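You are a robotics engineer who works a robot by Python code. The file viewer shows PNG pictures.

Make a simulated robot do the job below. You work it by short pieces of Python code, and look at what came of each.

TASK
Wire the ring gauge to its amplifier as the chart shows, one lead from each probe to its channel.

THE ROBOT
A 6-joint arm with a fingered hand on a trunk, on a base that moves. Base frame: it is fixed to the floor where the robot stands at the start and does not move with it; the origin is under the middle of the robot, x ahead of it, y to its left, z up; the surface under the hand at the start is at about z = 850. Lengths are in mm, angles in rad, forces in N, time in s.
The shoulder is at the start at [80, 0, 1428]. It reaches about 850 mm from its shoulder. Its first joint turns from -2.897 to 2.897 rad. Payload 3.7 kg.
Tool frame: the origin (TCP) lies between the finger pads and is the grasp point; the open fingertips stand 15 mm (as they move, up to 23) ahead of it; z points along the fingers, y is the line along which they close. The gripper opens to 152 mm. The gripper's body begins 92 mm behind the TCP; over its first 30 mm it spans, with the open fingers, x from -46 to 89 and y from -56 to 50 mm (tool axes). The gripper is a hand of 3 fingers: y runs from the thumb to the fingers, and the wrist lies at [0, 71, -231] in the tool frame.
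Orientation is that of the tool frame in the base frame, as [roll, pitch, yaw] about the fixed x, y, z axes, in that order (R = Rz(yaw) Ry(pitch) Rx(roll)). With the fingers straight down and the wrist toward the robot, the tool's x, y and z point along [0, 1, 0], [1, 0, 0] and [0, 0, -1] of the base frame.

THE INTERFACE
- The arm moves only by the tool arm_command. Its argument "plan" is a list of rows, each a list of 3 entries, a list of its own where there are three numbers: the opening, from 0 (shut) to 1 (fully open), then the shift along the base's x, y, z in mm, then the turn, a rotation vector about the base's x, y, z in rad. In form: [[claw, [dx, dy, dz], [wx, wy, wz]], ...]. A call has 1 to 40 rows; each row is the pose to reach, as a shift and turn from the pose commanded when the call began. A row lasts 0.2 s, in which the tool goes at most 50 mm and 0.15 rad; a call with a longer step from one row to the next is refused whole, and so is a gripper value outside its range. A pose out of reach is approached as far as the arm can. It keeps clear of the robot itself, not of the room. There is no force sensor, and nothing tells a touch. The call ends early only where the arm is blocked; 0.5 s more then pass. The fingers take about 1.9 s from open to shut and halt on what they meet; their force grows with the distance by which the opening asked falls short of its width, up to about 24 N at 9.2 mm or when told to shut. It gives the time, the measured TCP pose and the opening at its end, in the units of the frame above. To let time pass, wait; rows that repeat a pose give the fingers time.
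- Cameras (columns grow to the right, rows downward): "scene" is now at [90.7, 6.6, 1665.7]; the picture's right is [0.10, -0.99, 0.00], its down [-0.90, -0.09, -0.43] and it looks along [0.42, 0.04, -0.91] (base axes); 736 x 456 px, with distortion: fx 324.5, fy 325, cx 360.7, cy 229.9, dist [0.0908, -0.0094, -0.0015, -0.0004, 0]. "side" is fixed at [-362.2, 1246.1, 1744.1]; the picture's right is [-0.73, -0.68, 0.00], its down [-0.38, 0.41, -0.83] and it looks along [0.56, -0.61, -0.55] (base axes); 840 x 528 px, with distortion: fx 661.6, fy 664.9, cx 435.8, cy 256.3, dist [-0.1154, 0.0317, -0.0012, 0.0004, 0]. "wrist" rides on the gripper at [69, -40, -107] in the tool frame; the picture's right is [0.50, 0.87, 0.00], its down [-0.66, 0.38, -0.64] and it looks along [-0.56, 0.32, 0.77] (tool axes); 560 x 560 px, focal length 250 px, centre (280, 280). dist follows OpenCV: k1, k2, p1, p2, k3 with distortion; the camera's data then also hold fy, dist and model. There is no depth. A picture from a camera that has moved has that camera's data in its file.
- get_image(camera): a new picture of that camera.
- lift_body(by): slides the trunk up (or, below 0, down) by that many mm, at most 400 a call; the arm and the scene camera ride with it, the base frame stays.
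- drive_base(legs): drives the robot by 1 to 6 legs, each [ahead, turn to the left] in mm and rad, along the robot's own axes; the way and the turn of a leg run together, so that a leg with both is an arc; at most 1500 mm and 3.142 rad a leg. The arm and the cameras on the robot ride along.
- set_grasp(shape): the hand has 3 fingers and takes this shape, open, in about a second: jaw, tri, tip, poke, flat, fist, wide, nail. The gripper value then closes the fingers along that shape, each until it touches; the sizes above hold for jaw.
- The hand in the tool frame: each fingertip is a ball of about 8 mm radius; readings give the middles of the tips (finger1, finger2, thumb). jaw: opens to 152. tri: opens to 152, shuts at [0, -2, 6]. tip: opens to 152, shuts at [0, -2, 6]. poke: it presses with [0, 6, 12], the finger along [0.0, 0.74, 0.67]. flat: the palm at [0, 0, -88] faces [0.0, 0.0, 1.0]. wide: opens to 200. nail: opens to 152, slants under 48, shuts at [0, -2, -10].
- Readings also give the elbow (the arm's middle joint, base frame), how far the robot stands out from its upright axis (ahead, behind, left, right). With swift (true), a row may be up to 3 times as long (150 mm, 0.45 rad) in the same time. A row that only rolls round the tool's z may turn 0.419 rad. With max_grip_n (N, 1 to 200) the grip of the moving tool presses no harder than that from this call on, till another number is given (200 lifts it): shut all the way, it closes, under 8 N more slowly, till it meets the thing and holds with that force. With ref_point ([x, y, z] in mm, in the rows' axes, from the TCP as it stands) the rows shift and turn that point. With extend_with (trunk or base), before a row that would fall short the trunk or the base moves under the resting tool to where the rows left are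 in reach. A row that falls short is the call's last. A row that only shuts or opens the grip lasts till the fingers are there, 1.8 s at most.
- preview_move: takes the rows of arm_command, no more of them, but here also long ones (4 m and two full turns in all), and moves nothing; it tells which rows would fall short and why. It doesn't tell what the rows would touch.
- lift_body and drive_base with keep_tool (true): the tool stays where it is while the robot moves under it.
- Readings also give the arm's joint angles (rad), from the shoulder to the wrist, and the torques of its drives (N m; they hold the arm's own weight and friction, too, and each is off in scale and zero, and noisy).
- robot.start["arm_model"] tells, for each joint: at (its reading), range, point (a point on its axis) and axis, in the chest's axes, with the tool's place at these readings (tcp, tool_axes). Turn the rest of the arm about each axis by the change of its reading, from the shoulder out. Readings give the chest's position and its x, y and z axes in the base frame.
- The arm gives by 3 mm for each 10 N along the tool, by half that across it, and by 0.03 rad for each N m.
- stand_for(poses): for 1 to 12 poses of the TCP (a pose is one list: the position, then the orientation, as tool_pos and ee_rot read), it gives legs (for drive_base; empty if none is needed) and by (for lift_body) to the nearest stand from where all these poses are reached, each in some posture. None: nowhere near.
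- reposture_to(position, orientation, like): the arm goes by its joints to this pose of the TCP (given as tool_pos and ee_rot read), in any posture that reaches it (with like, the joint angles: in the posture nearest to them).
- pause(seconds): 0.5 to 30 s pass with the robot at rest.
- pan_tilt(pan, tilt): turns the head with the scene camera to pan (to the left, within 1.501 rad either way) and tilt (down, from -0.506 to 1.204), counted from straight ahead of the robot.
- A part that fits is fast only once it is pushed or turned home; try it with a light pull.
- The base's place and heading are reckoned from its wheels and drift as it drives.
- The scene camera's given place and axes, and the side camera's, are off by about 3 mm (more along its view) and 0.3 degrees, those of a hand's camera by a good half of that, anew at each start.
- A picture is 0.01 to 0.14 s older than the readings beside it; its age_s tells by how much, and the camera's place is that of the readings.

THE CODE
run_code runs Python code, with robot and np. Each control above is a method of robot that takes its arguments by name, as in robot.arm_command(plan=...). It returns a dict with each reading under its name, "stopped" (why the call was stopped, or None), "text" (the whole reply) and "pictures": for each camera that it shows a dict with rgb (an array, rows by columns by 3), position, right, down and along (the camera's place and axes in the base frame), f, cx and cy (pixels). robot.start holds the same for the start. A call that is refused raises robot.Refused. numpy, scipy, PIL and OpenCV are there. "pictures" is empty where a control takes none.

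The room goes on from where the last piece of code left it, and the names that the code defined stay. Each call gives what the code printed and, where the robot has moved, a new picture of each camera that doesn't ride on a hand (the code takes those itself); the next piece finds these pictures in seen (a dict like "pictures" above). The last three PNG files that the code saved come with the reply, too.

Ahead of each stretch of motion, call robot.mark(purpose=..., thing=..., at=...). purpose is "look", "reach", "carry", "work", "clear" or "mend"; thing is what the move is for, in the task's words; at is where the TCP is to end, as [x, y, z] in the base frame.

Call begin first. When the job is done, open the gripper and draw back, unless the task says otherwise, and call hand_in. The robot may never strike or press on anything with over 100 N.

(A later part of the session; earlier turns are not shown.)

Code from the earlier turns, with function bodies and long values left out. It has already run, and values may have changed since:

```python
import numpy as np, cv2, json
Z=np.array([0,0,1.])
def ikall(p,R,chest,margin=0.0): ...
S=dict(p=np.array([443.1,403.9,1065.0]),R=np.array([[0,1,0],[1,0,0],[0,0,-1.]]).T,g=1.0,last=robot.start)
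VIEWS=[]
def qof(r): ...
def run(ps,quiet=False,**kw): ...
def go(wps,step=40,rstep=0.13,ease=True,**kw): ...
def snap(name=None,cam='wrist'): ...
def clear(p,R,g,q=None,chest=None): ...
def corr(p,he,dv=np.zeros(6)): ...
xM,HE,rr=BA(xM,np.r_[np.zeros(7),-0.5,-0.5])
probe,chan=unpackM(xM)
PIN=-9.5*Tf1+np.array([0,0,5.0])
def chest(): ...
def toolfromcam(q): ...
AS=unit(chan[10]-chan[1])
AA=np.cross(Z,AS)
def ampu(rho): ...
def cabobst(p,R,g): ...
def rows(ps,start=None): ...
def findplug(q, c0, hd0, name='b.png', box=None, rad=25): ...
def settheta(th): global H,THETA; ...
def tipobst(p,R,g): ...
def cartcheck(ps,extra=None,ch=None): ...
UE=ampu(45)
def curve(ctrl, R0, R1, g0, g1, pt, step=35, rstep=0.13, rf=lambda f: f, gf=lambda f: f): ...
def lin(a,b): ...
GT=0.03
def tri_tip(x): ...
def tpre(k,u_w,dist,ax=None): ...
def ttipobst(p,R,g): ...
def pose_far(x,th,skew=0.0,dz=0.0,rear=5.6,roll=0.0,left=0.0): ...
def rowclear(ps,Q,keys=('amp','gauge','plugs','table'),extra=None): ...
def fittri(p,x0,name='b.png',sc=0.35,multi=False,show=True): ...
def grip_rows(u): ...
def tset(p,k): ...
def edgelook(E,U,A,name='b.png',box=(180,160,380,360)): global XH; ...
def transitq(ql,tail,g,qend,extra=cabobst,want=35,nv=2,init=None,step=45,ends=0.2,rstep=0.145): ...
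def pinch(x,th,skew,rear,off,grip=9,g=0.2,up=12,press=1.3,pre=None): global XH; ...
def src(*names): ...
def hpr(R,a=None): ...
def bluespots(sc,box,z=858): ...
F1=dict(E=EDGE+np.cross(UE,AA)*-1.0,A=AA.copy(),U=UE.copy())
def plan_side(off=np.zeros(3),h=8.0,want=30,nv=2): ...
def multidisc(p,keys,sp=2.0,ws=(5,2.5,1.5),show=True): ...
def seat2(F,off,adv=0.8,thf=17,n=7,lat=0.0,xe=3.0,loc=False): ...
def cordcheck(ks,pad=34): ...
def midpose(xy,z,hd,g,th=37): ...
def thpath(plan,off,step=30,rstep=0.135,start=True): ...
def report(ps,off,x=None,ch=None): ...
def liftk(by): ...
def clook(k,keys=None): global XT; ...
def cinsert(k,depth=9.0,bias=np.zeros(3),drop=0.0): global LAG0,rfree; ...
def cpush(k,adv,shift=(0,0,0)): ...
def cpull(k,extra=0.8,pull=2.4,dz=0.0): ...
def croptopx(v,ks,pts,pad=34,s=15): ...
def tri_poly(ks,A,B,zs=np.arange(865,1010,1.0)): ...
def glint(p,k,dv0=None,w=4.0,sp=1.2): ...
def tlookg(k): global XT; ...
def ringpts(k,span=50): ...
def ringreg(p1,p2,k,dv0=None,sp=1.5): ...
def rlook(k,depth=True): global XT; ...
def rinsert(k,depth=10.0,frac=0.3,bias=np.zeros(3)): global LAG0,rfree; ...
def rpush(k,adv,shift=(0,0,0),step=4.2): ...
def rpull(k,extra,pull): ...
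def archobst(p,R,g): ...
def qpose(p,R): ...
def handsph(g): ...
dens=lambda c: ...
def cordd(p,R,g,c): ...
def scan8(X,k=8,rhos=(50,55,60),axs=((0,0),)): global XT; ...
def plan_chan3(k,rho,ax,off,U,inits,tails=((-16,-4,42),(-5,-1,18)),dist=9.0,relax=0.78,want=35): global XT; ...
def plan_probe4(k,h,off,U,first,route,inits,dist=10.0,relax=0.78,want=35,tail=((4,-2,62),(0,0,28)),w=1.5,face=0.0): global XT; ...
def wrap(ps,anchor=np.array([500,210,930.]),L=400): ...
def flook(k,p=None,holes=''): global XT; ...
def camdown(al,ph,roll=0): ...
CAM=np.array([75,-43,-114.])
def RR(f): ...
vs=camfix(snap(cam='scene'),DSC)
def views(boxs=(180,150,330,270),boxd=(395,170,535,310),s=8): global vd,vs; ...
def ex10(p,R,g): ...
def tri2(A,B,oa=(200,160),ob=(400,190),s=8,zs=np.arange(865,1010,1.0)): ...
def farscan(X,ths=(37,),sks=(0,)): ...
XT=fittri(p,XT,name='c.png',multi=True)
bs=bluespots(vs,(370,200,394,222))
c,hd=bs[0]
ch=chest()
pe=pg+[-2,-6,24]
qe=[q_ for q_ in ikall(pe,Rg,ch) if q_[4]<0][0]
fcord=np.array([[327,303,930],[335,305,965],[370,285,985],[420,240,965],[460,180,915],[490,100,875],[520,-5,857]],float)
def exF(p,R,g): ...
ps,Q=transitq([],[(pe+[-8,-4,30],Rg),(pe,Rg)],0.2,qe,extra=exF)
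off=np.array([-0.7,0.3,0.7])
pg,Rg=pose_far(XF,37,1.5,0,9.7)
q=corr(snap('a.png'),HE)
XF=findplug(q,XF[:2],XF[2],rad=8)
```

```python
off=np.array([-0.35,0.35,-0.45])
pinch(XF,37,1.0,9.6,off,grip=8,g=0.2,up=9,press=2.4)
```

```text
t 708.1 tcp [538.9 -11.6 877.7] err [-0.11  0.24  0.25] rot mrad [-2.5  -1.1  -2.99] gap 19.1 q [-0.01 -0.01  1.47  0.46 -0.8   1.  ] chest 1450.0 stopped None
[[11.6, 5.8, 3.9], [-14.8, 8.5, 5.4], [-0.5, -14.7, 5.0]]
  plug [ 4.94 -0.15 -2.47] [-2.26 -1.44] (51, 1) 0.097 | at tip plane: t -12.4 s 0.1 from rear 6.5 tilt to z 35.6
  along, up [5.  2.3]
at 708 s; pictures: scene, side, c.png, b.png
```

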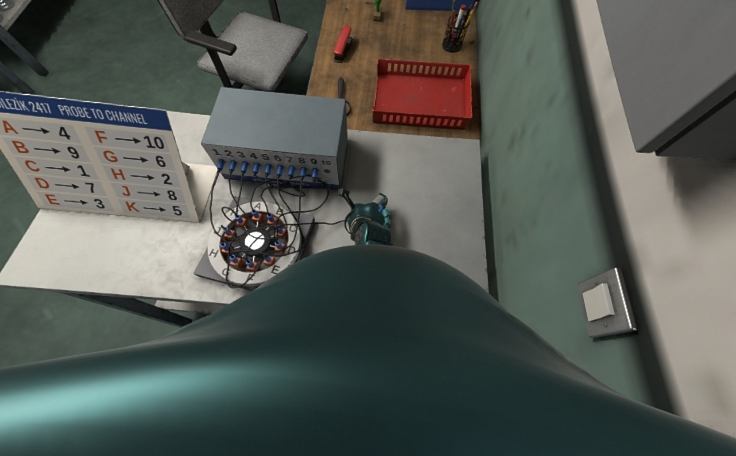

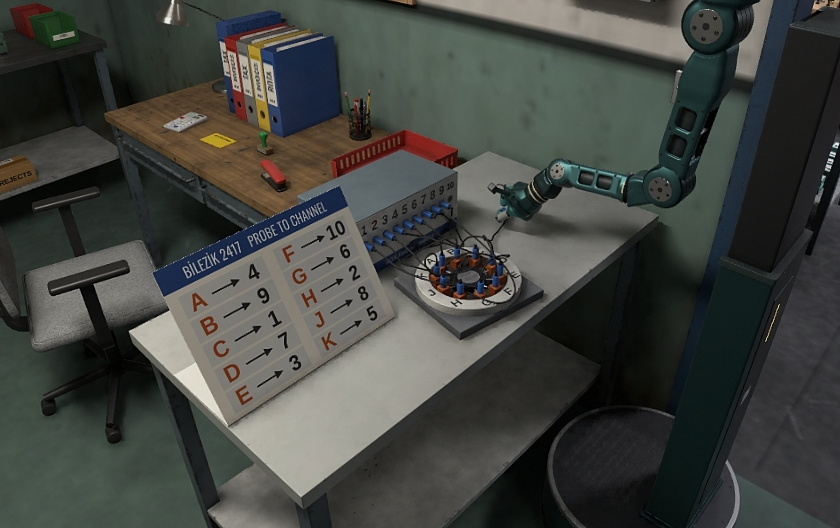

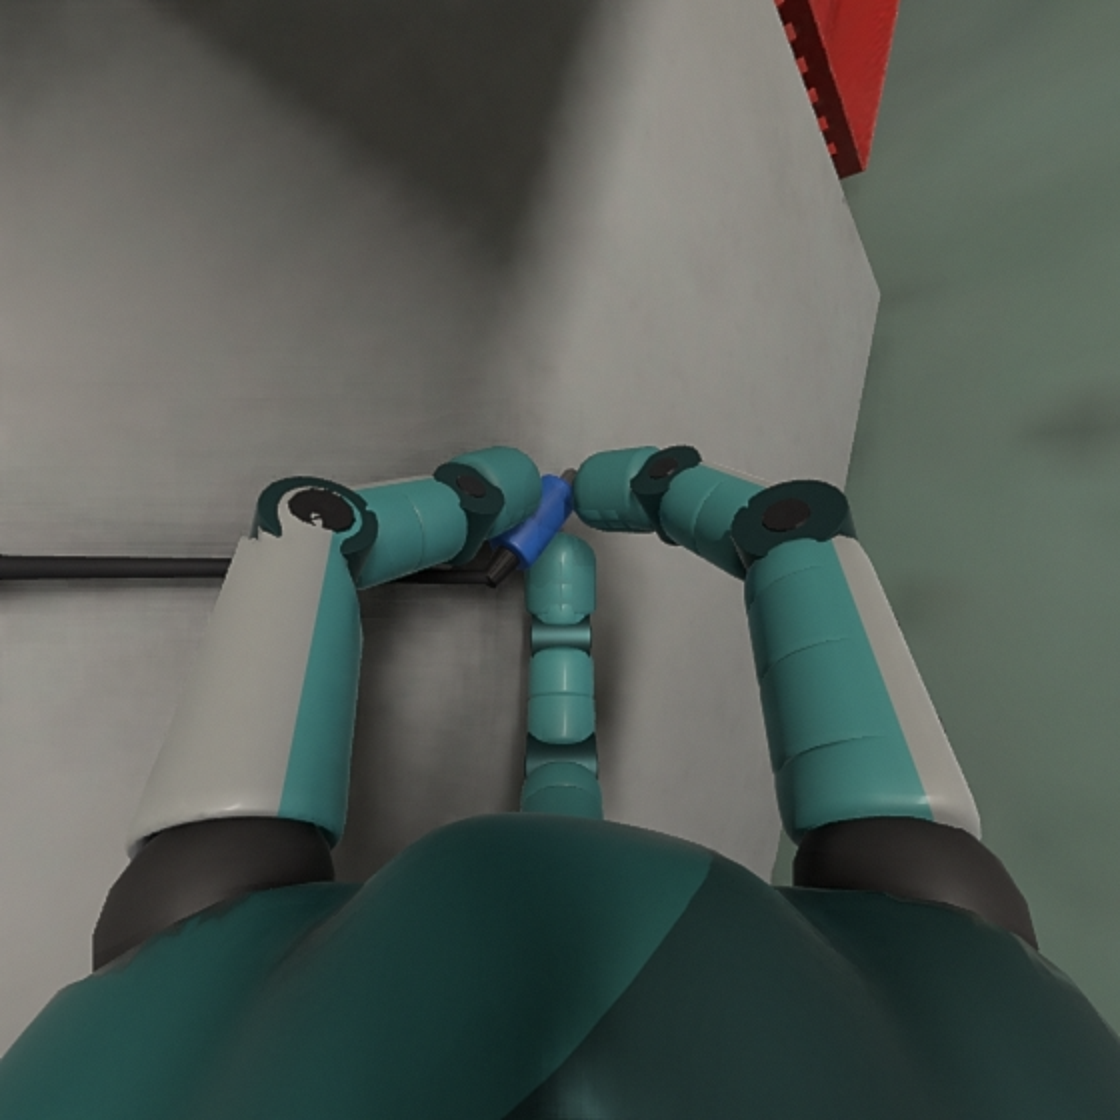

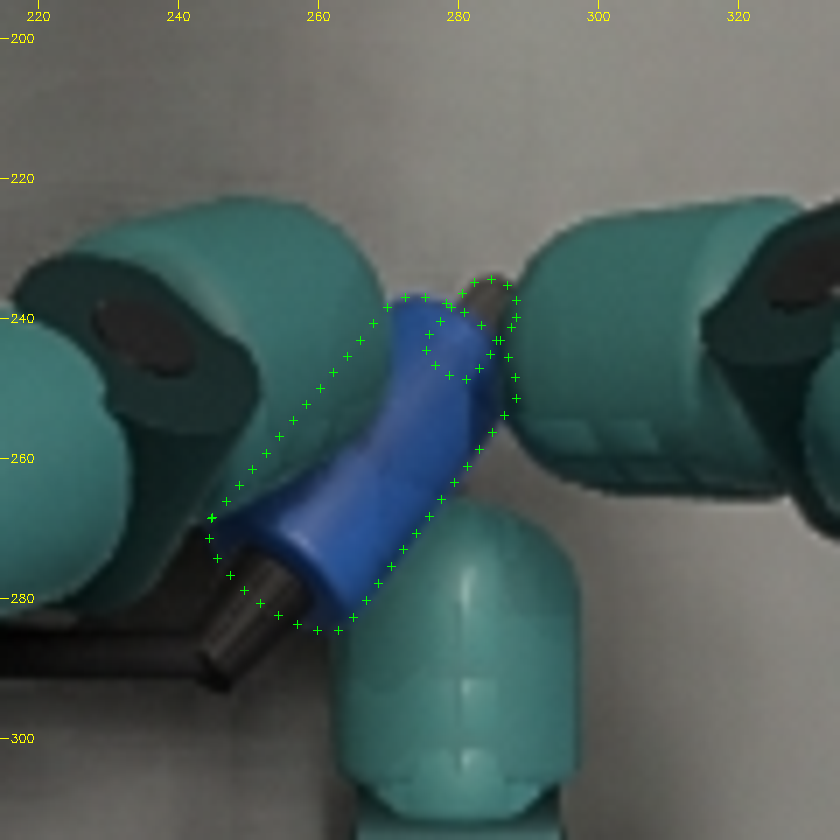

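```python
offs=np.array([0.9,0.6,-1.5])
ps=plan_side(off=offs)
for p_,R_,g_ in ps:
    P=p_+R_@PIN; print(P.round(),np.round(hpr(R_)),round(np.linalg.norm(P-[327,303,931])),{a:round(float(b)) for a,b in {**clear(p_+offs,R_,g_),**tipobst(p_+offs,R_,g_)}.items() if b<30})
```

```text
[547  -7 872] hd 333 down 1 roll -2 q5 -0.82 q3 1.47 {'table': 11}
   [566   4 886] hd 334 down 5 roll -8 q5 -0.92 q3 1.47 {'table': 24}
   [581  15 902] hd 338 down 8 roll -12 q5 -1.04 q3 1.45 {'table': 39}
   [591  25 918] hd 344 down 10 roll -16 q5 -1.17 q3 1.44 {}
   [596  34 937] hd 350 down 10 roll -21 q5 -1.28 q3 1.42 {}
   [600  43 957] hd 356 down 8 roll -25 q5 -1.38 q3 1.41 {}
   [602  53 980] hd 0 down 6 roll -30 q5 -1.45 q3 1.39 {'amp': 37}
   [ 603   64 1005] hd 4 down 3 roll -35 q5 -1.50 q3 1.39 {'amp': 32}
   [ 604   77 1026] hd 4 down 0 roll -41 q5 -1.48 q3 1.39 {'amp': 29}
   [ 609   95 1032] hd 1 down -1 roll -45 q5 -1.38 q3 1.39 {'amp': 24}
   [ 610  103 1022] hd 2 down -1 roll -44 q5 -1.36 q3 1.36 {'amp': 13}
   every row is in reach
[547.  -7. 872.] [333.   2.  -3.] 385 {'table': 10, 'tip': 21}
[566.   4. 886.] [334.   6.  -8.] 386 {'table': 23}
[581.  15. 902.] [339.   9. -13.] 385 {}
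[591.  25. 918.] [344.  10. -17.] 384 {}
[596.  34. 937.] [350.  10. -21.] 381 {}
[600.  43. 957.] [356.   9. -26.] 378 {}
[602.  53. 980.] [  1.   6. -30.] 375 {}
[ 603.   64. 1005.] [  4.   3. -35.] 373 {}
[ 604.   77. 1026.] [  4.   0. -41.] 370 {'amp': 28}
[ 609.   95. 1032.] [  2.  -1. -45.] 365 {'amp': 23}
[ 610.  103. 1023.] [  2.  -1. -45.] 359 {'amp': 12, 'tip': 20}
at 708 s; pictures: scene, side
```

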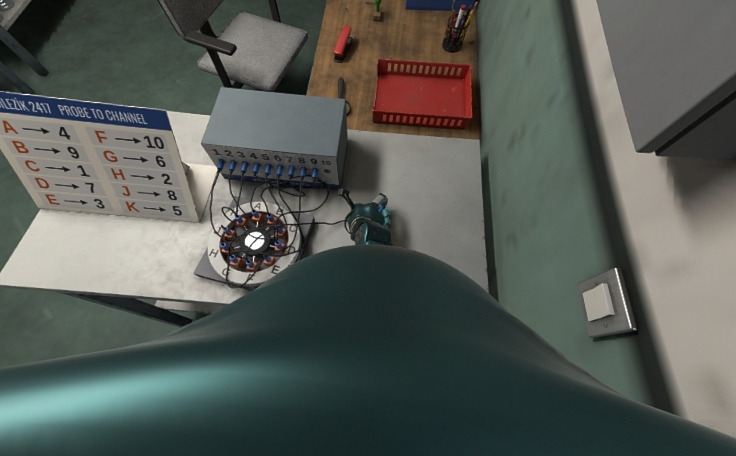

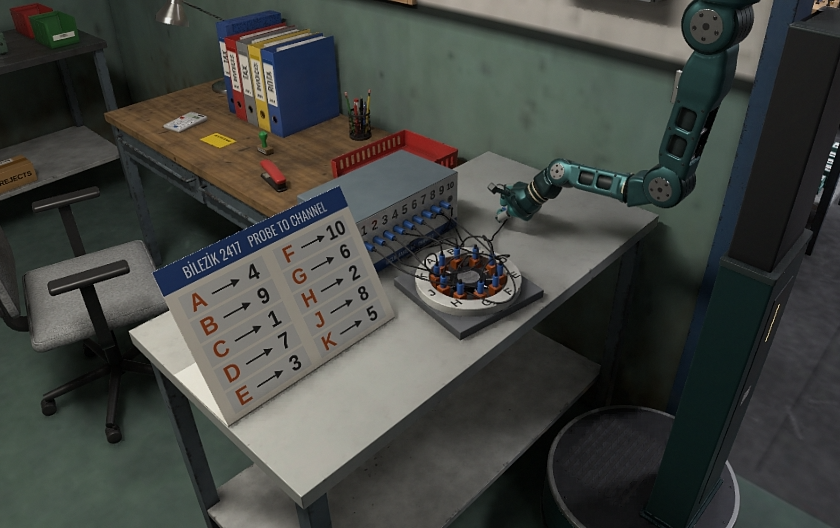

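```python
robot.mark(purpose='carry',thing='other plug of the lead F–10',at=(ps[-1][0]+offs).tolist())
r=run(ps)
o=edgelook(F1['E'],F1['U'],F1['A'])
```

```text
t 710.7 tcp [ 613.4   94.8 1029.8] err [ 1.33 -0.39 -0.25] rot mrad [ 0.85 -0.62  0.24] gap 18.5 q [ 0.19  0.25  1.35  1.46 -1.36  0.59] chest 1450.0 stopped None
  plug [ 5.14 -0.35 -2.64] [-0.83 -0.11] (47, 38) 0.164 | at tip plane: t -12.8 s -0.2 from rear 6.0 tilt to z 36.9
[[9.8, 6.0, 4.3], [-14.8, 8.5, 5.4], [-0.4, -14.4, 4.6]] [5.1 2.6]
plug centre rel edge: along 16.7 up 17.2 lat -0.6 axis up -0.7 lat 1.4 tcp-cmd [ 0.86 -1.64  0.11] reading-cmd [ 1.33 -0.39 -0.25]
at 711 s; pictures: scene, side, b.png, a.png
```

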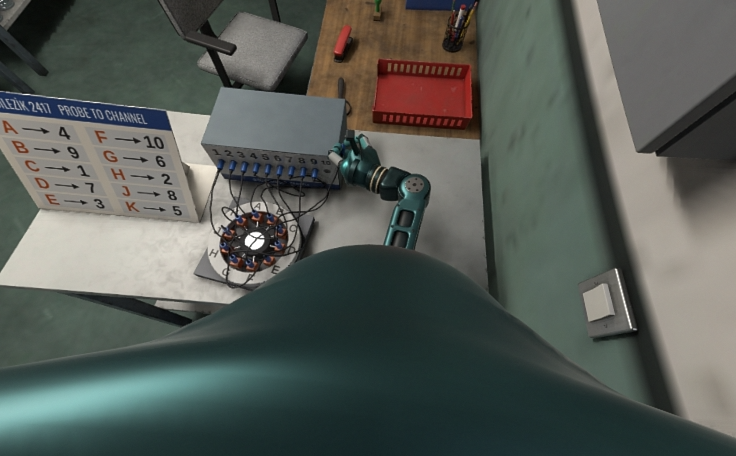

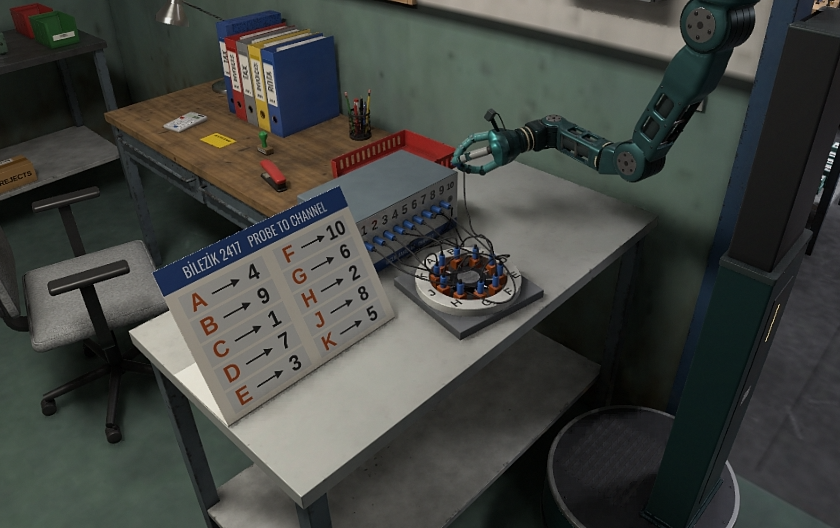

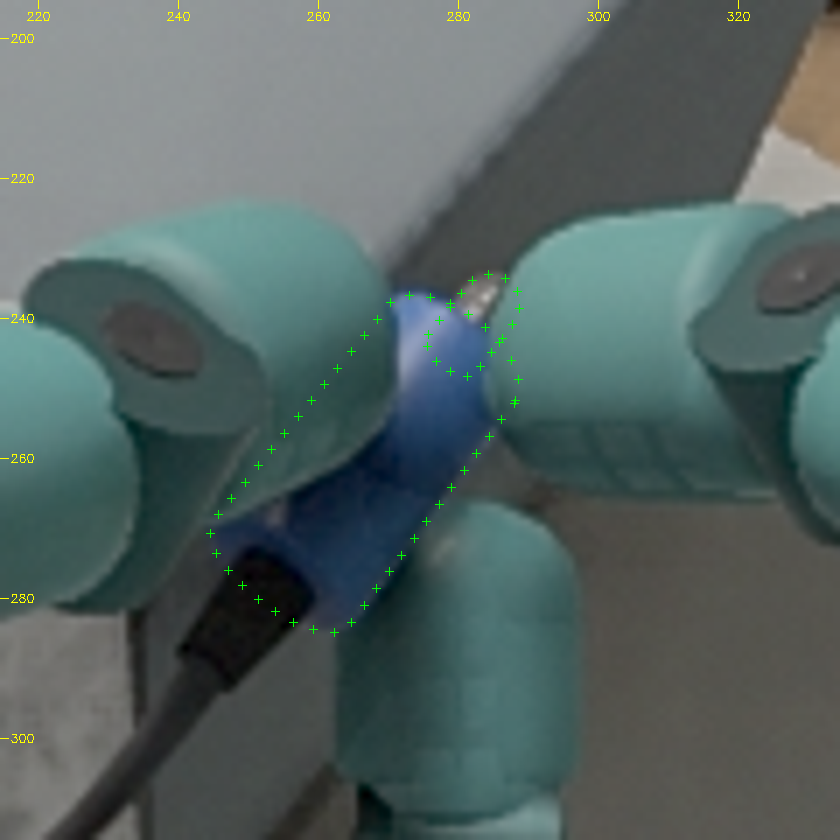

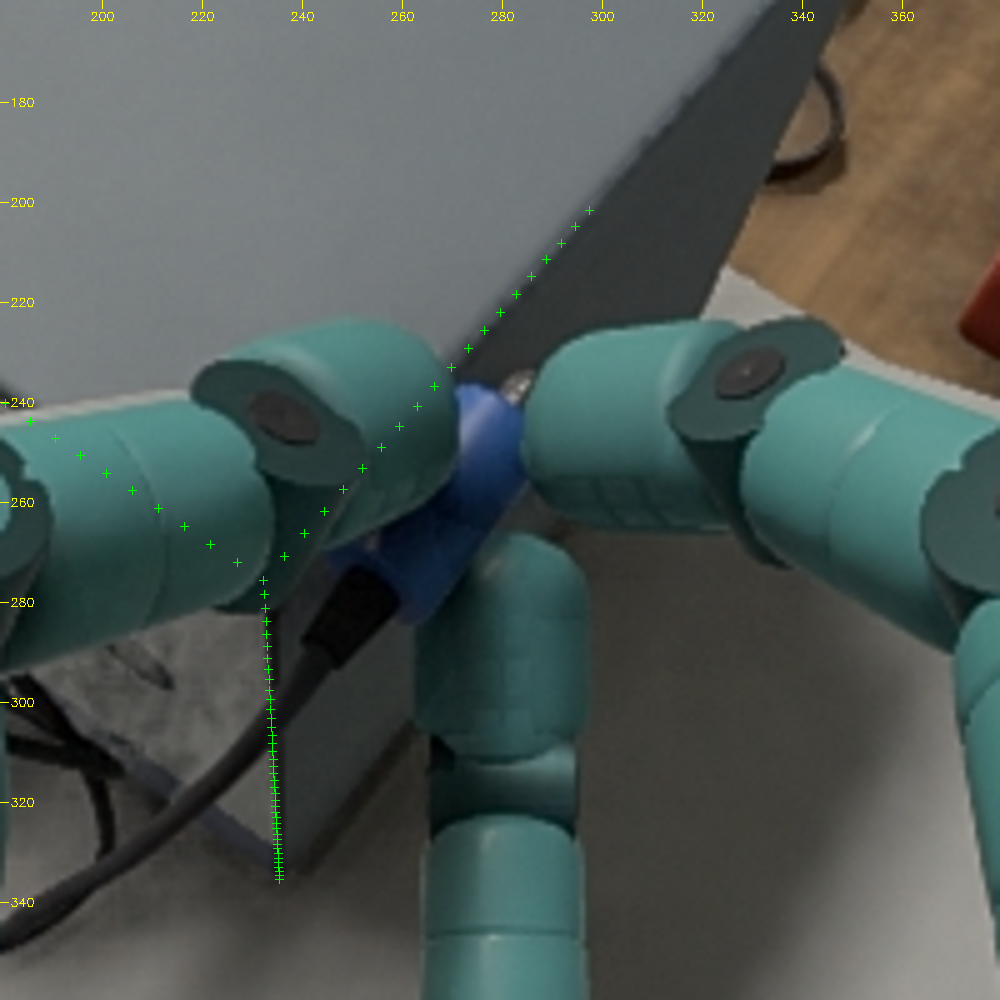

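```python
o=seat2(F1,np.array([1.0,-0.6,-0.9]),adv=2.2,thf=17,n=8)
print(XT)
```

```text
t 711.4 tcp [ 612.7  102.9 1023.8] err [1.68 0.59 0.35] rot mrad [1.07 2.77 3.77] gap 18.5 q [ 0.15  0.21  1.37  1.47 -1.27  0.57] chest 1450.1 stopped None
  off [ 1.  -0.6 -0.9] -> [0.96 0.33 0.03] use [ 1.    0.14 -0.16]
t 713.1 tcp [ 609.4  108.7 1015.6] err [-0.28 -0.31  0.37] rot mrad [-2.98 -1.02  3.57] gap 15.3 q [ 0.03  0.09  1.34  1.7  -0.92  0.15] chest 1450.1 stopped None
[[12.0, 6.5, 4.7], [-14.3, 8.1, 5.9], [-0.4, -14.4, 4.6]]
  tripod centre [-1.71  0.37] (tips [-1.61  0.43] ) from rear 9.6 tilt to f1 16.8 side 0.4 tip [ 4.79  3.91 29.59] [37, 21, 22] mad 0.20 score 67 rim res 0.12
  tripod centre [-0.89  0.11] (tips [-1.61  0.43] ) from rear 10.7 tilt to f1 16.7 side -0.2 tip [ 5.19  3.71 28.57] [40, 29, 21] mad 0.18 score 72 rim res 0.14
  plug [17.7  7.2 -1.5] tips [[19.2, 21.0, -0.5], [14.0, -0.3, -15.2], [12.7, 0.7, 11.3]] tcp-cmd [ 0.46 -0.97 -0.39] [[12.0, 6.5, 4.7], [-14.3, 8.1, 5.9], [-0.4, -14.4, 4.6]]
[-0.89  0.11 10.69  0.26  0.15]
at 713 s; pictures: scene, side, b.png
```

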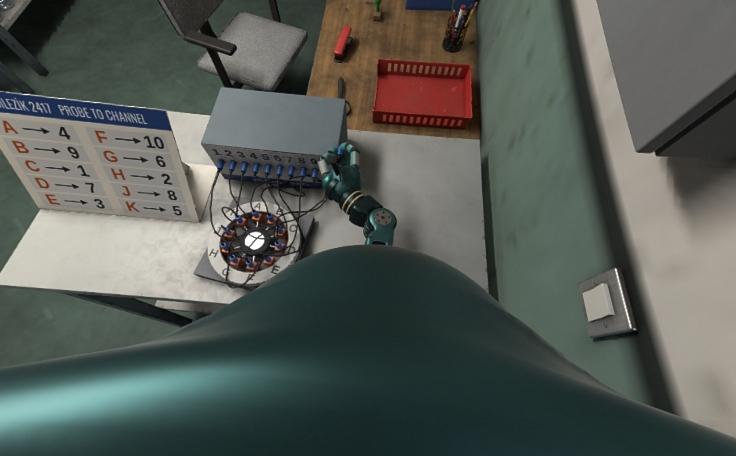

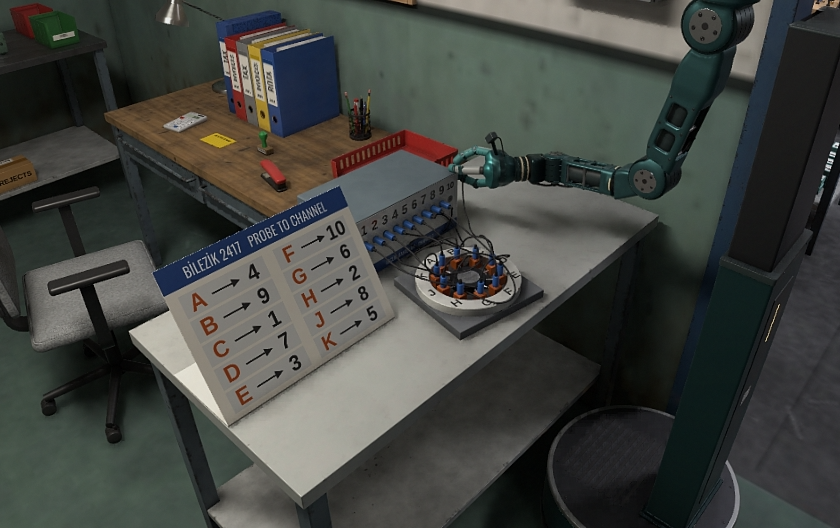

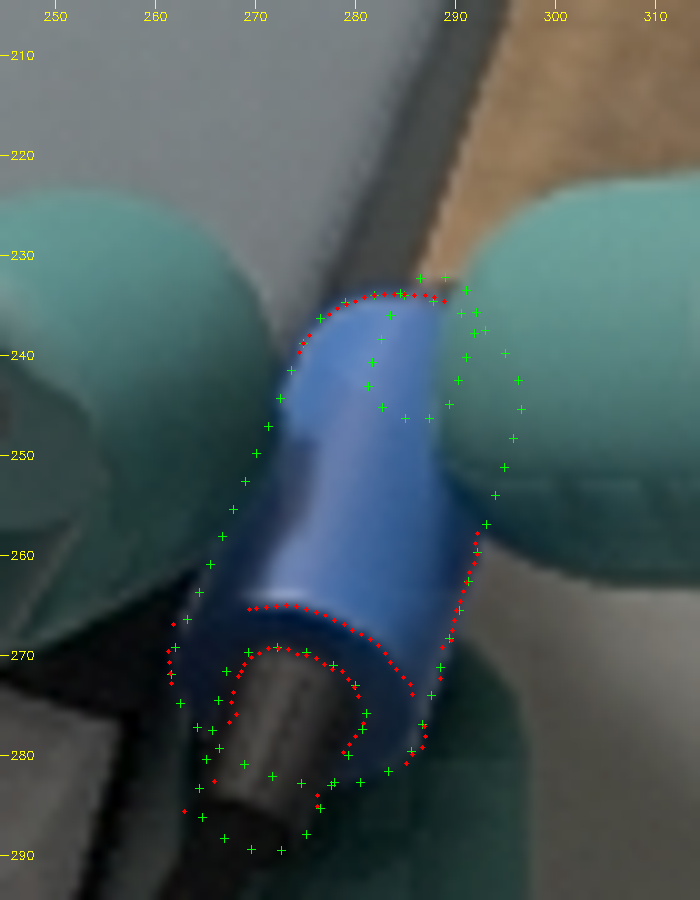

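```python
XT0=XT.copy(); print(AS,AA,UE,chan[10],chan[9])
scan8(XT0*[0.4,0.4,1,0.75,0.75],k=10,rhos=(-50,-35,-20,40,50,55,60,70,80,90),axs=((0,0),))
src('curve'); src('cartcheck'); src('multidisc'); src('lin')
views(boxs=(260,140,390,250),boxd=(420,150,540,280),s=8)
```

```text
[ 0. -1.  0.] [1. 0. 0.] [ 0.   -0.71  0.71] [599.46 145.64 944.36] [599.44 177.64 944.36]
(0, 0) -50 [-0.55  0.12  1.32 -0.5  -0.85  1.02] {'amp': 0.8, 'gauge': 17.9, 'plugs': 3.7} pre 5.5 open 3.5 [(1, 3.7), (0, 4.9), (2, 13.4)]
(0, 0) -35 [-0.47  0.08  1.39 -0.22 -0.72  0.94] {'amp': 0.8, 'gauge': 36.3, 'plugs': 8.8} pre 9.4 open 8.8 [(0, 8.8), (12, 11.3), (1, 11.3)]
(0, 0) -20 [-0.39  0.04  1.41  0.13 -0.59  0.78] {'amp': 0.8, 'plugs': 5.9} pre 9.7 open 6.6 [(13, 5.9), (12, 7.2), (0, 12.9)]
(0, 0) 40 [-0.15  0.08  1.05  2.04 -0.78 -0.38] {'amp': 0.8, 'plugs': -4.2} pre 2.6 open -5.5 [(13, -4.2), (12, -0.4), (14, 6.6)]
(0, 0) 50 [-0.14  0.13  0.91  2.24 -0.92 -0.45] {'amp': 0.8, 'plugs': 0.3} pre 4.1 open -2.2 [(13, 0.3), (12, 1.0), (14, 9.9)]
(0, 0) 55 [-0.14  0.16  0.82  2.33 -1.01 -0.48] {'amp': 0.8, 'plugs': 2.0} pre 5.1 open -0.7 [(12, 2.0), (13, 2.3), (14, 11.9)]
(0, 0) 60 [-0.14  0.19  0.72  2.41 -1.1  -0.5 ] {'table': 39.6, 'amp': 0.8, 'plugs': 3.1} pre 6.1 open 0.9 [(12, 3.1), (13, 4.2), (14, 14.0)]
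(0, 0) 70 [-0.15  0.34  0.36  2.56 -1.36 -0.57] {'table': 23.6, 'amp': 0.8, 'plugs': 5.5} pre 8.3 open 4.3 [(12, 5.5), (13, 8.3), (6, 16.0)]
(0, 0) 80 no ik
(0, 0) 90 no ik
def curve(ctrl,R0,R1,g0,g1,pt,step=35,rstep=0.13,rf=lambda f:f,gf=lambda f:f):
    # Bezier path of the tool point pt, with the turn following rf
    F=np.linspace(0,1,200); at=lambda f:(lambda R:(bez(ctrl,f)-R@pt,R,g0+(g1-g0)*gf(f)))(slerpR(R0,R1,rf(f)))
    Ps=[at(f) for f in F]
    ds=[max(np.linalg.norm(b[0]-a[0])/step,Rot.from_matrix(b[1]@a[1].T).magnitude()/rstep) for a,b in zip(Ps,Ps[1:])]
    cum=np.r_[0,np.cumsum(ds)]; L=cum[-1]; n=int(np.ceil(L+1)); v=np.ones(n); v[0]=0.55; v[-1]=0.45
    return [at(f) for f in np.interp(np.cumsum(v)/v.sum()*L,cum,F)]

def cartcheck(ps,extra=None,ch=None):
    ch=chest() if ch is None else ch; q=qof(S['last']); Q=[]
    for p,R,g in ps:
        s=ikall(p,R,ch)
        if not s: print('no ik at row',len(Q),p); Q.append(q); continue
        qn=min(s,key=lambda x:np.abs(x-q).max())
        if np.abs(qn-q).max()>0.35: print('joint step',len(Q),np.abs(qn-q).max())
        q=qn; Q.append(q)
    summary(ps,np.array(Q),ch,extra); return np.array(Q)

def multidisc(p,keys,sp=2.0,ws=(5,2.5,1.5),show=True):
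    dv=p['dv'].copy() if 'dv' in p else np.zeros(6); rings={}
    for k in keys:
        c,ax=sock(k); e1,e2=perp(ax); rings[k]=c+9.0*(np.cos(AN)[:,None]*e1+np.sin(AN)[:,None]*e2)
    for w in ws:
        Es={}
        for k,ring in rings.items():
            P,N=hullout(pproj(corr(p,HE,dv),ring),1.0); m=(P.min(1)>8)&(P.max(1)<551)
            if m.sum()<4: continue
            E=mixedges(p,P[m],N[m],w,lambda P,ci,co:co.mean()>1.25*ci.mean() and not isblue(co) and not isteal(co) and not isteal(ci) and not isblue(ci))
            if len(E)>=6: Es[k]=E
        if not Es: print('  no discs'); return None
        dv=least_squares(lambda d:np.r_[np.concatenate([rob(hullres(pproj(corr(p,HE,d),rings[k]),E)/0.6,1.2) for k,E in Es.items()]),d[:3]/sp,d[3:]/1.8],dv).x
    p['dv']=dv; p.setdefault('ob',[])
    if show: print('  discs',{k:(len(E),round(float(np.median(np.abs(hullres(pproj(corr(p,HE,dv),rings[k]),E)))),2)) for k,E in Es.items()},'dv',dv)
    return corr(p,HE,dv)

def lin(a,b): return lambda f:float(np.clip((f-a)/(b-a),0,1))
at 713 s; pictures: a.png, b.png
```

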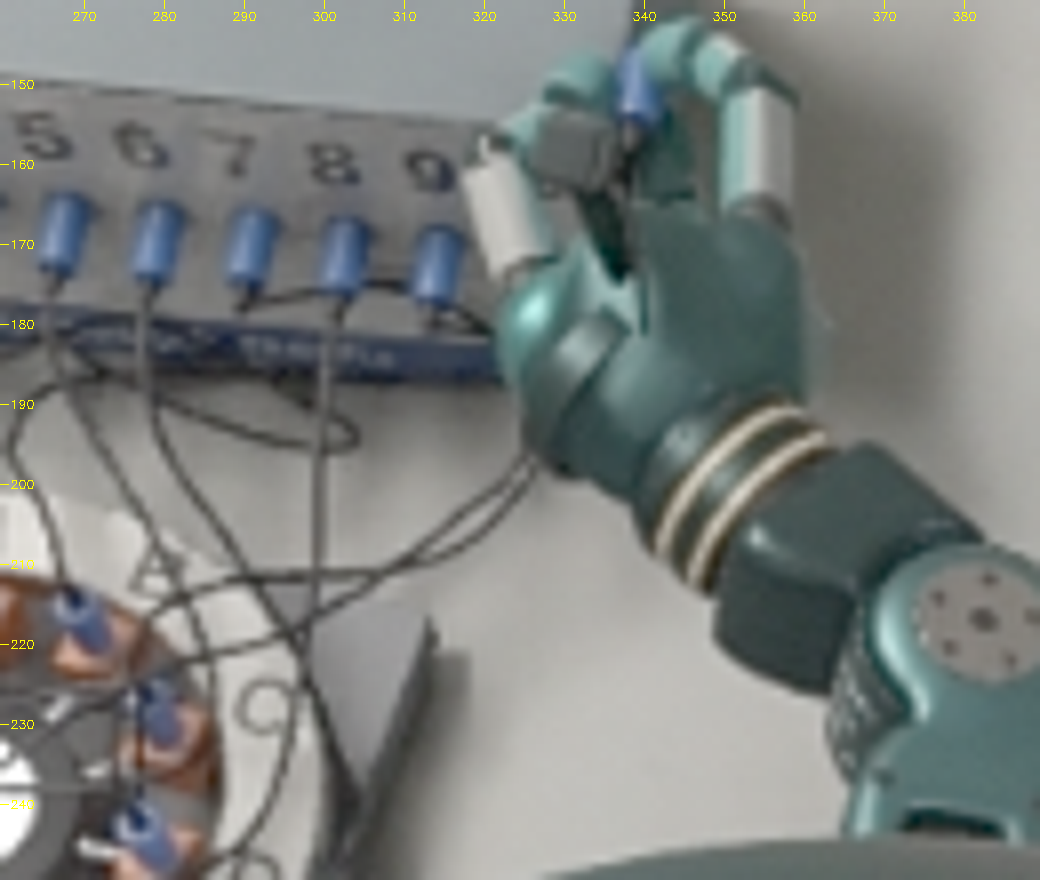

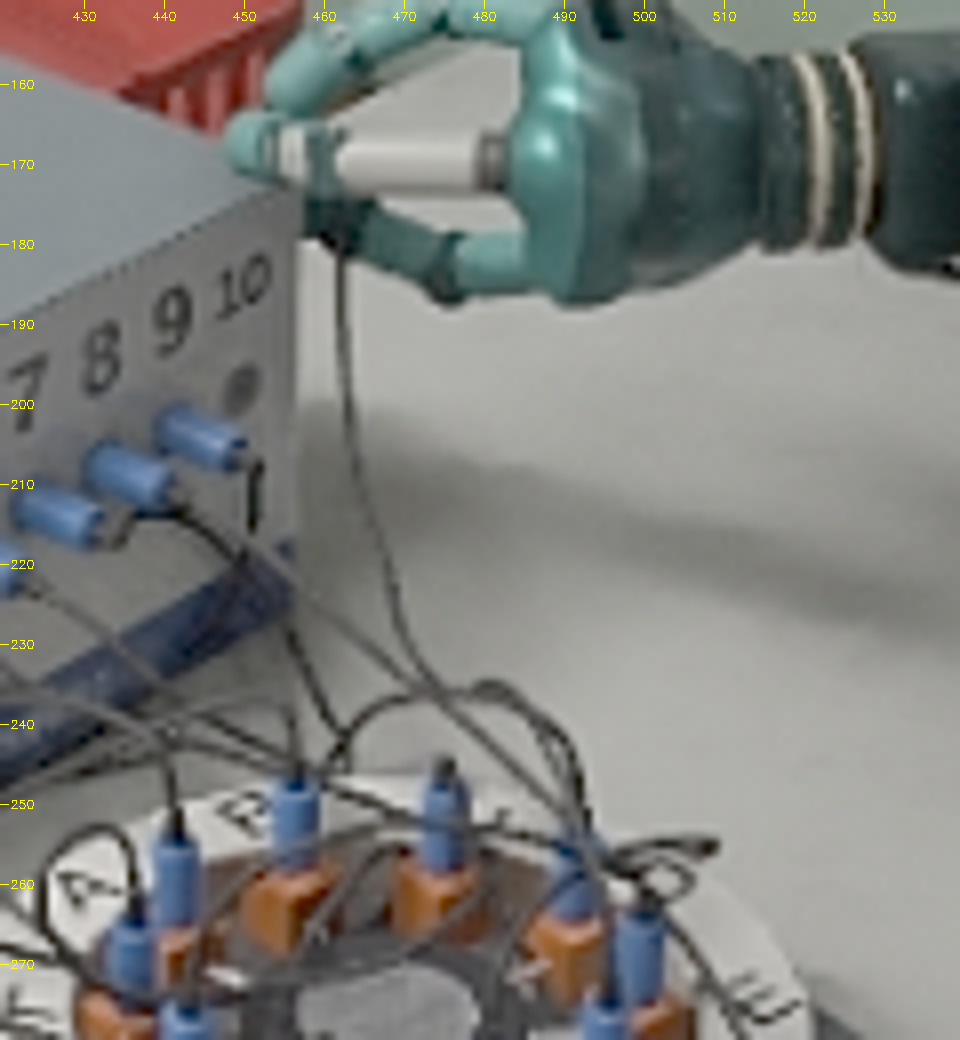

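```python
off=np.array([0.3,-0.3,-0.3]); g=grip_rows(UE); XT=XT0*[0.4,0.4,1,0.8,0.8]
pk,Rk=tpre(10,ampu(60),9.0); pk=pk-off
tt=tri_tip(XT)[0]; p0,R0=g[-1][0]-AA*3,S['R']; g[-1]=(p0,R0,GT); t0=p0+R0@tt; t1=pk+Rk@tt; print(t0,t1)
ctrl=[t0,t0+[-45,-12,10],np.array([556,100,1005.]),np.array([566,128,962.]),t1+[-10,-4,4],t1]
ps=g+curve(ctrl,R0,Rk,GT,GT,tt,step=30,rf=lin(0.15,0.8))
pt=[(p+off,R,g_) for p,R,g_ in ps]
Q=cartcheck(pt,ttipobst); rowclear(pt,Q,('amp','tip','plugs','table','gauge'),ttipobst); print(np.round(Q,2))
print([tuple((p+R@tt).round().astype(int)) for p,R,_ in ps]); print(robot.preview_move(plan=rows(ps))['text'].split('\n')[0])
```

```text
[ 635.95  107.   1017.1 ] [590.16 145.94 944.66]
rows 10 min clearance {'table': (40, 9), 'amp': (-2, 0), 'gauge': (46, 9), 'plugs': (6, 9), 'tip': (7, 0)}
  path (609, 108, 1015) (609, 107, 1015) (591, 101, 1021) (546, 107, 996) (552, 138, 951)
  q range [-0.14 -0.08  0.84  1.67 -1.07 -0.45] [ 0.06  0.12  1.49  2.38 -0.92  0.2 ]
   amp [-2, -1, -1, 1, 4, 23, 38, 37, 28, 19]
   tip [7, 7, 8, 12, 16, 16, 25, 27, 17, 9]
   plugs [73, 74, 74, 79, 83, 80, 65, 42, 16, 6]
   table [99, 99, 99, 99, 99, 99, 94, 69, 46, 40]
   gauge [99, 99, 99, 99, 99, 99, 99, 80, 51, 45]
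[[ 0.02  0.09  1.34  1.7  -0.92  0.16]
 [ 0.02  0.09  1.34  1.7  -0.92  0.16]
 [ 0.02  0.09  1.34  1.7  -0.92  0.16]
 [ 0.04  0.08  1.37  1.69 -0.93  0.18]
 [ 0.05  0.03  1.44  1.67 -0.94  0.2 ]
 [ 0.06 -0.05  1.49  1.72 -0.95  0.17]
 [ 0.02 -0.08  1.4   1.9  -0.94  0.01]
 [-0.05 -0.04  1.21  2.12 -0.96 -0.2 ]
 [-0.12  0.06  0.95  2.34 -1.04 -0.4 ]
 [-0.14  0.12  0.84  2.38 -1.07 -0.45]]
[(np.int64(639), np.int64(111), np.int64(1013)), (np.int64(639), np.int64(111), np.int64(1013)), (np.int64(639), np.int64(111), np.int64(1014)), (np.int64(636), np.int64(107), np.int64(1017)), (np.int64(621), np.int64(104), np.int64(1019)), (np.int64(594), np.int64(102), np.int64(1014)), (np.int64(575), np.int64(110), np.int64(995)), (np.int64(572), np.int64(124), np.int64(972)), (np.int64(581), np.int64(140), np.int64(951)), (np.int64(590), np.int64(146), np.int64(945))]
every row is in reach
at 713 s; pictures: scene, side
```

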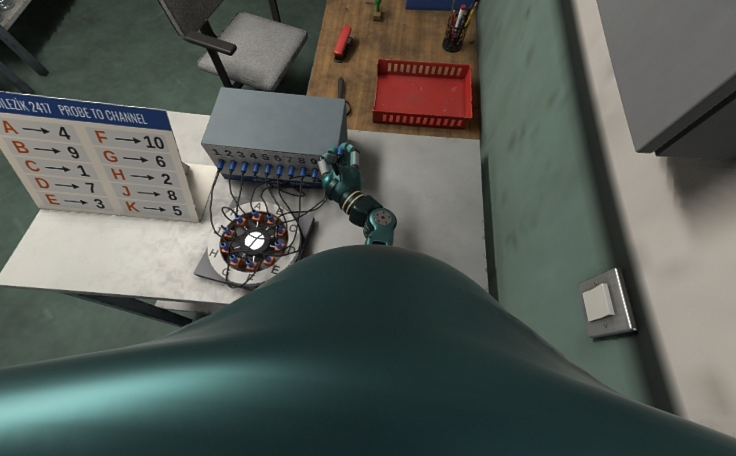

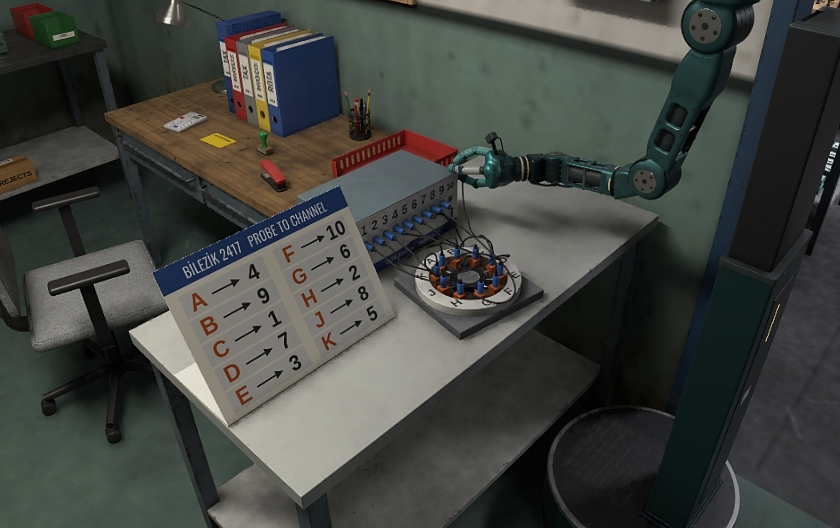

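```python
robot.mark(purpose='carry',thing='plug of the lead F–10 to channel 10',at=(pk+off).tolist())
r=run(ps,max_grip_n=18); print(r['fingertips'])
p=snap('a.png'); XT=fittri(p,XT,name='c.png',multi=True)
d,aw=clook(10,keys=[6,7,8,9,10])
```

```text
t 715.8 tcp [562.5 146.3 946.6] err [1.75 1.53 1.05] rot mrad [0.99 3.   3.94] gap 14.5 q [-0.14  0.12  0.84  2.38 -1.06 -0.45] chest 1450.0 stopped None
[[11.3, 5.9, 3.4], [-11.9, 7.1, 5.2], [0.2, -11.7, 5.4]]
  tripod centre [-0.77  0.34] (tips [-0.65  1.06] ) from rear 11.3 tilt to f1 14.2 side -1.4 tip [ 4.03  3.8  28.27] [21, 37, 15] mad 0.14 score 62 rim res 0.07
  loc: none
  tripod centre [-0.79  0.41] (tips [-0.65  1.06] ) from rear 11.2 tilt to f1 14.5 side -1.5 tip [ 4.12  3.97 28.35] [16, 26, 15] mad 0.11 score 49 rim res 0.03
  discs {6: (27, 0.28), 7: (14, 0.36), 8: (20, 0.22), 10: (49, 0.11)} dv [-0.57 -0.87 -2.1   0.43  0.39 -0.95]
  tip-hole lateral [-0.    0.39 -1.95] depth -9.96 tilt 1.7 deg [ 1.   -0.02 -0.02] | tcp-cmd [-0.11  0.75 -1.26]
at 716 s; pictures: scene, side, a.png, c.png, b.png
```

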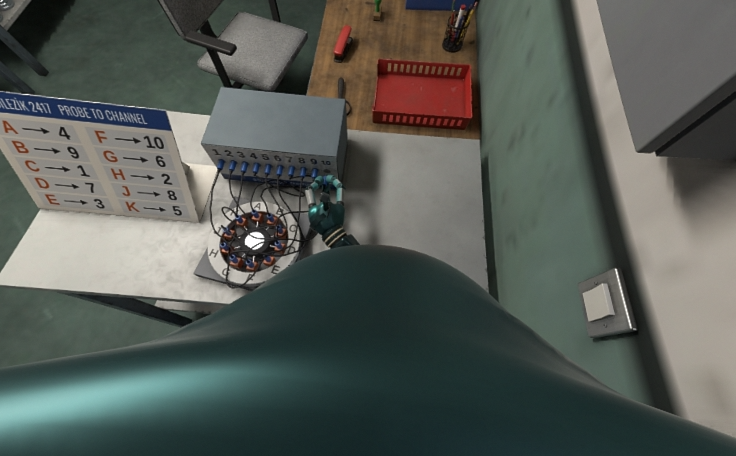

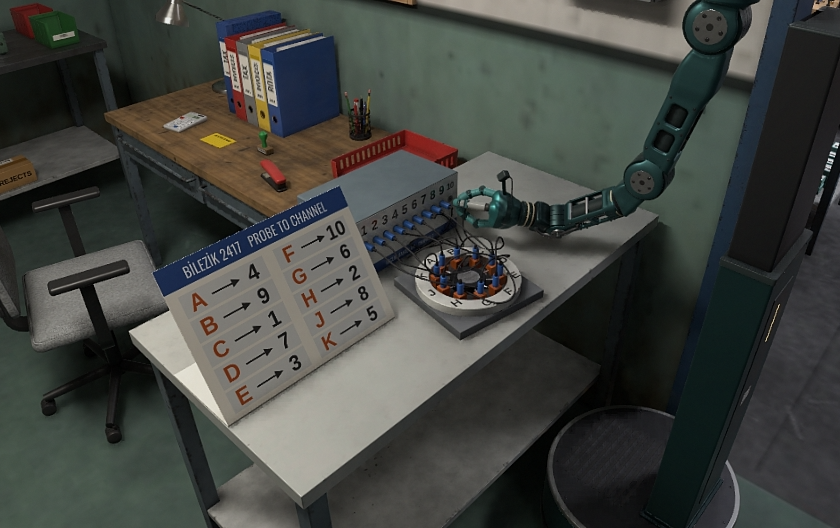

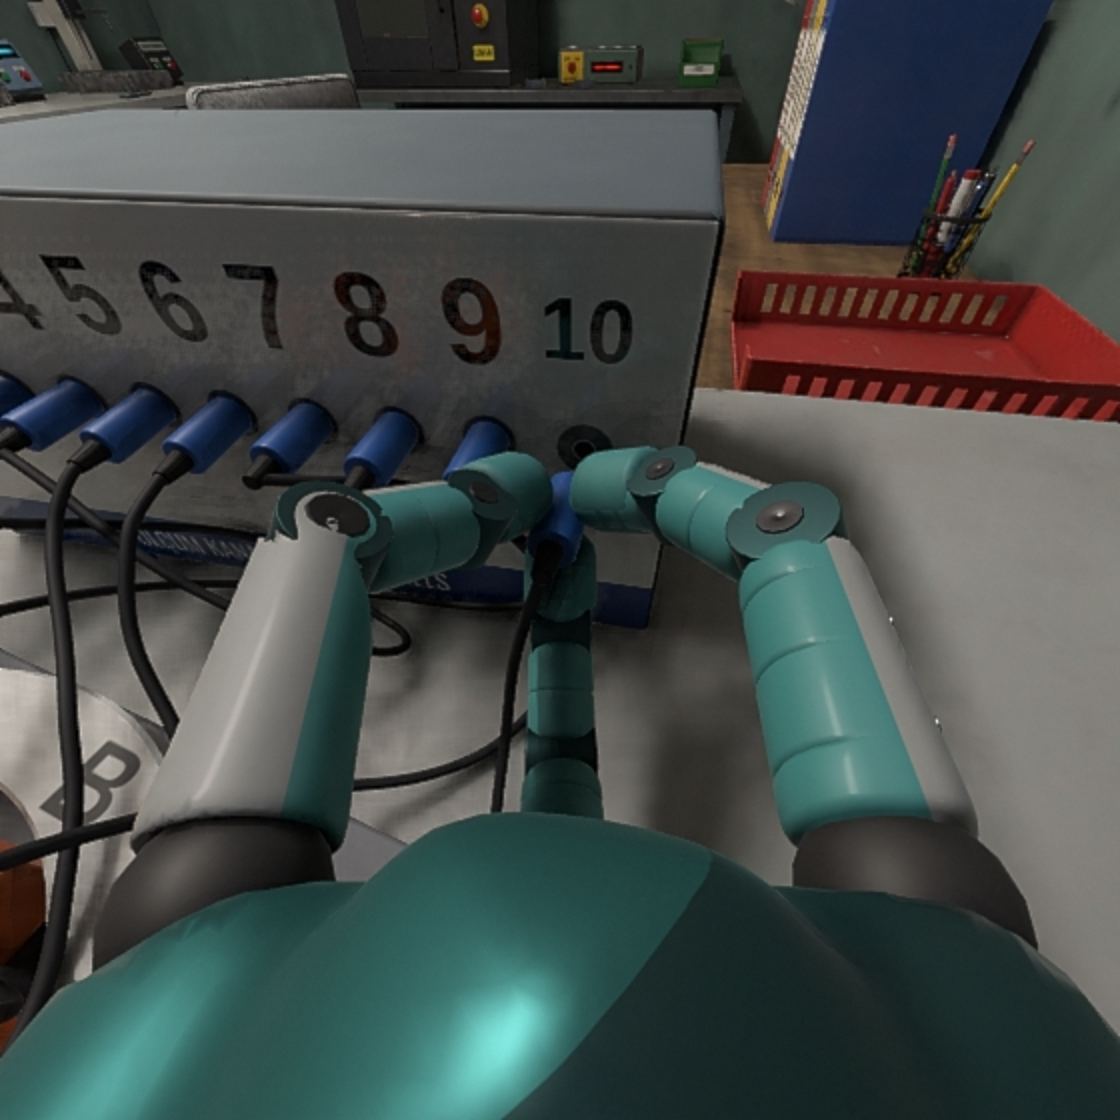

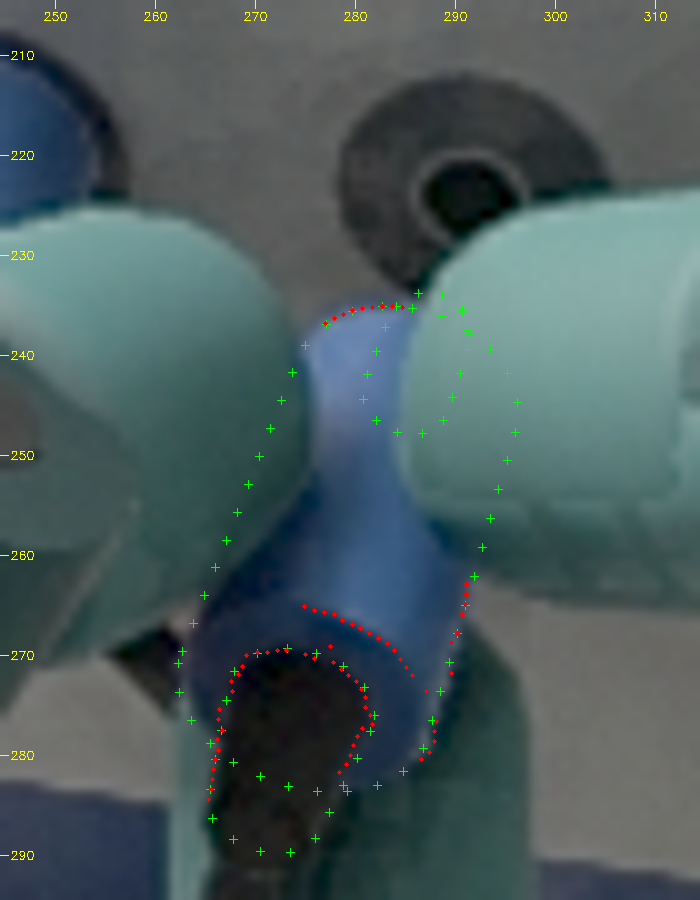

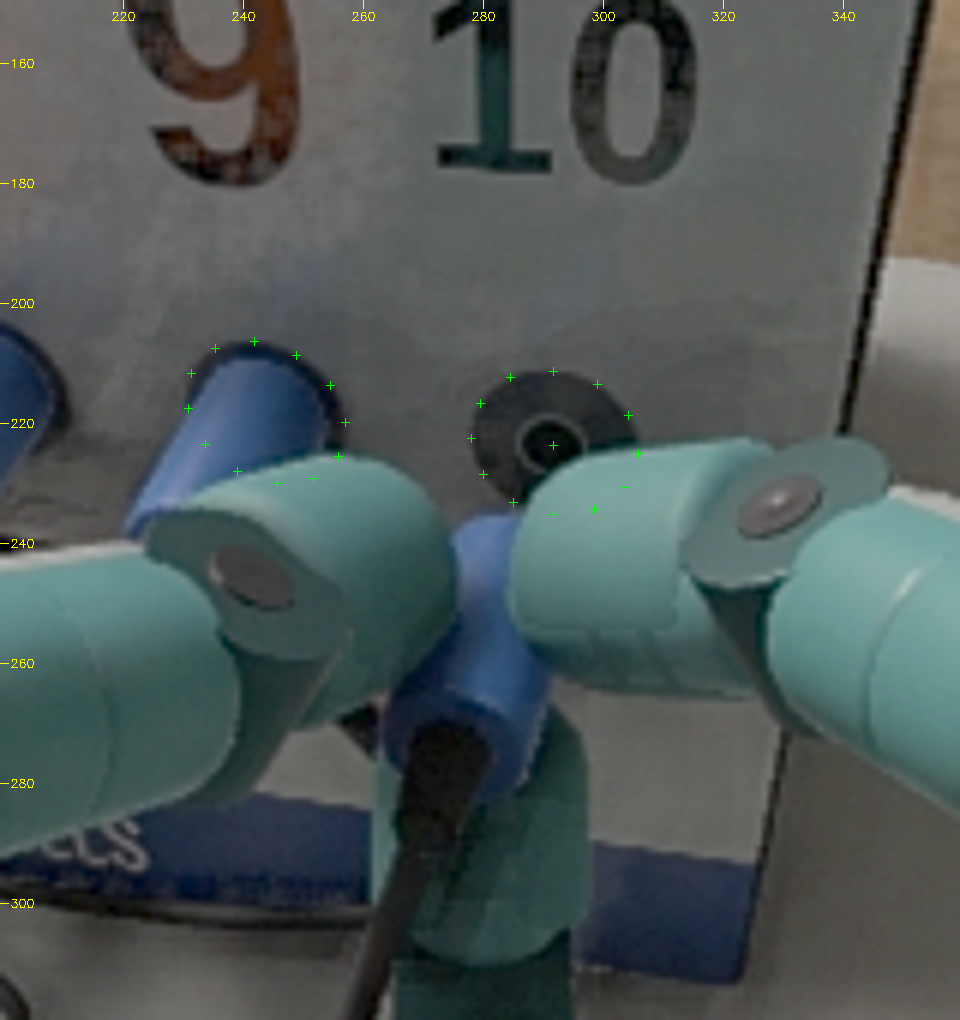

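```python
for i,v in enumerate(VIEWS):
    if 'dv' in v and 'r' in v:
        qq=qof(v['r']); tp=np.array(v['r']['tool_pos'])
        if abs(qq[3]-2.3)<0.5 and tp[0]>540 and tp[2]<970: print(i,round(v['r']['clock']),tp,v['dv'],(toolfromcam(corr(v,HE,v['dv']))[0]-tp).round(2))
p=VIEWS[-1]
for sp in (1.0,4.0):
    p2=dict(p); p2['dv']=p['dv'].copy(); multidisc(p2,[4,5,6,7,8,9,10],sp=sp,ws=(2,1.5)); tset(p2,10)
tset(p,10)
```

```text
337 633 [561.6 208.4 948.5] [-1.21 -0.82 -0.18  0.07 -0.01 -0.66] [-0.8  -1.31 -0.66]
338 634 [566.2 209.6 947.8] [-0.95 -0.5  -1.79  0.84  0.48 -0.57] [-0.73 -1.67 -1.09]
339 634 [569.3 207.4 948.5] [-0.69 -0.48 -0.55  1.15  0.12 -0.71] [-0.53 -1.59 -1.14]
340 635 [576.4 207.4 948.4] [-0.75 -1.16 -0.92  1.31  0.23 -1.11] [-1.34 -0.39 -1.22]
341 636 [580.  207.4 949. ] [-0.52 -0.63 -0.79  1.29  0.14 -1.1 ] [-2.49 -0.69 -1.8 ]
342 637 [582.3 208.3 948.4] [-0.79 -1.74 -0.88 -0.16  0.28 -0.68] [-1.41 -1.41 -1.01]
343 638 [580.8 208.2 948.8] [ 0.13  0.8  -0.44 -0.57  0.1   2.49] [-0.14 -0.83 -2.23]
385 716 [562.5 146.3 946.6] [-0.57 -0.87 -2.1   0.43  0.39 -0.95] [-1.86 -0.79 -2.3 ]
  discs {6: (26, 0.27), 7: (13, 0.37), 8: (20, 0.22), 10: (49, 0.1)} dv [-0.58 -0.83 -2.01  0.22  0.78 -1.15]
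  tip-hole lateral [-0.    0.39 -1.92] depth -10.01 tilt 1.7 deg [ 1.   -0.02 -0.02] | tcp-cmd [-0.16  0.75 -1.21]
  discs {6: (26, 0.27), 7: (13, 0.37), 8: (20, 0.22), 10: (49, 0.1)} dv [-0.58 -0.92 -2.2   0.63 -0.16 -0.7 ]
  tip-hole lateral [-0.    0.4  -1.98] depth -9.93 tilt 1.6 deg [ 1.   -0.02 -0.02] | tcp-cmd [-0.08  0.74 -1.3 ]
  tip-hole lateral [-0.    0.39 -1.95] depth -9.96 tilt 1.7 deg [ 1.   -0.02 -0.02] | tcp-cmd [-0.11  0.75 -1.26]
at 716 s; pictures: none, as the robot has not moved
```

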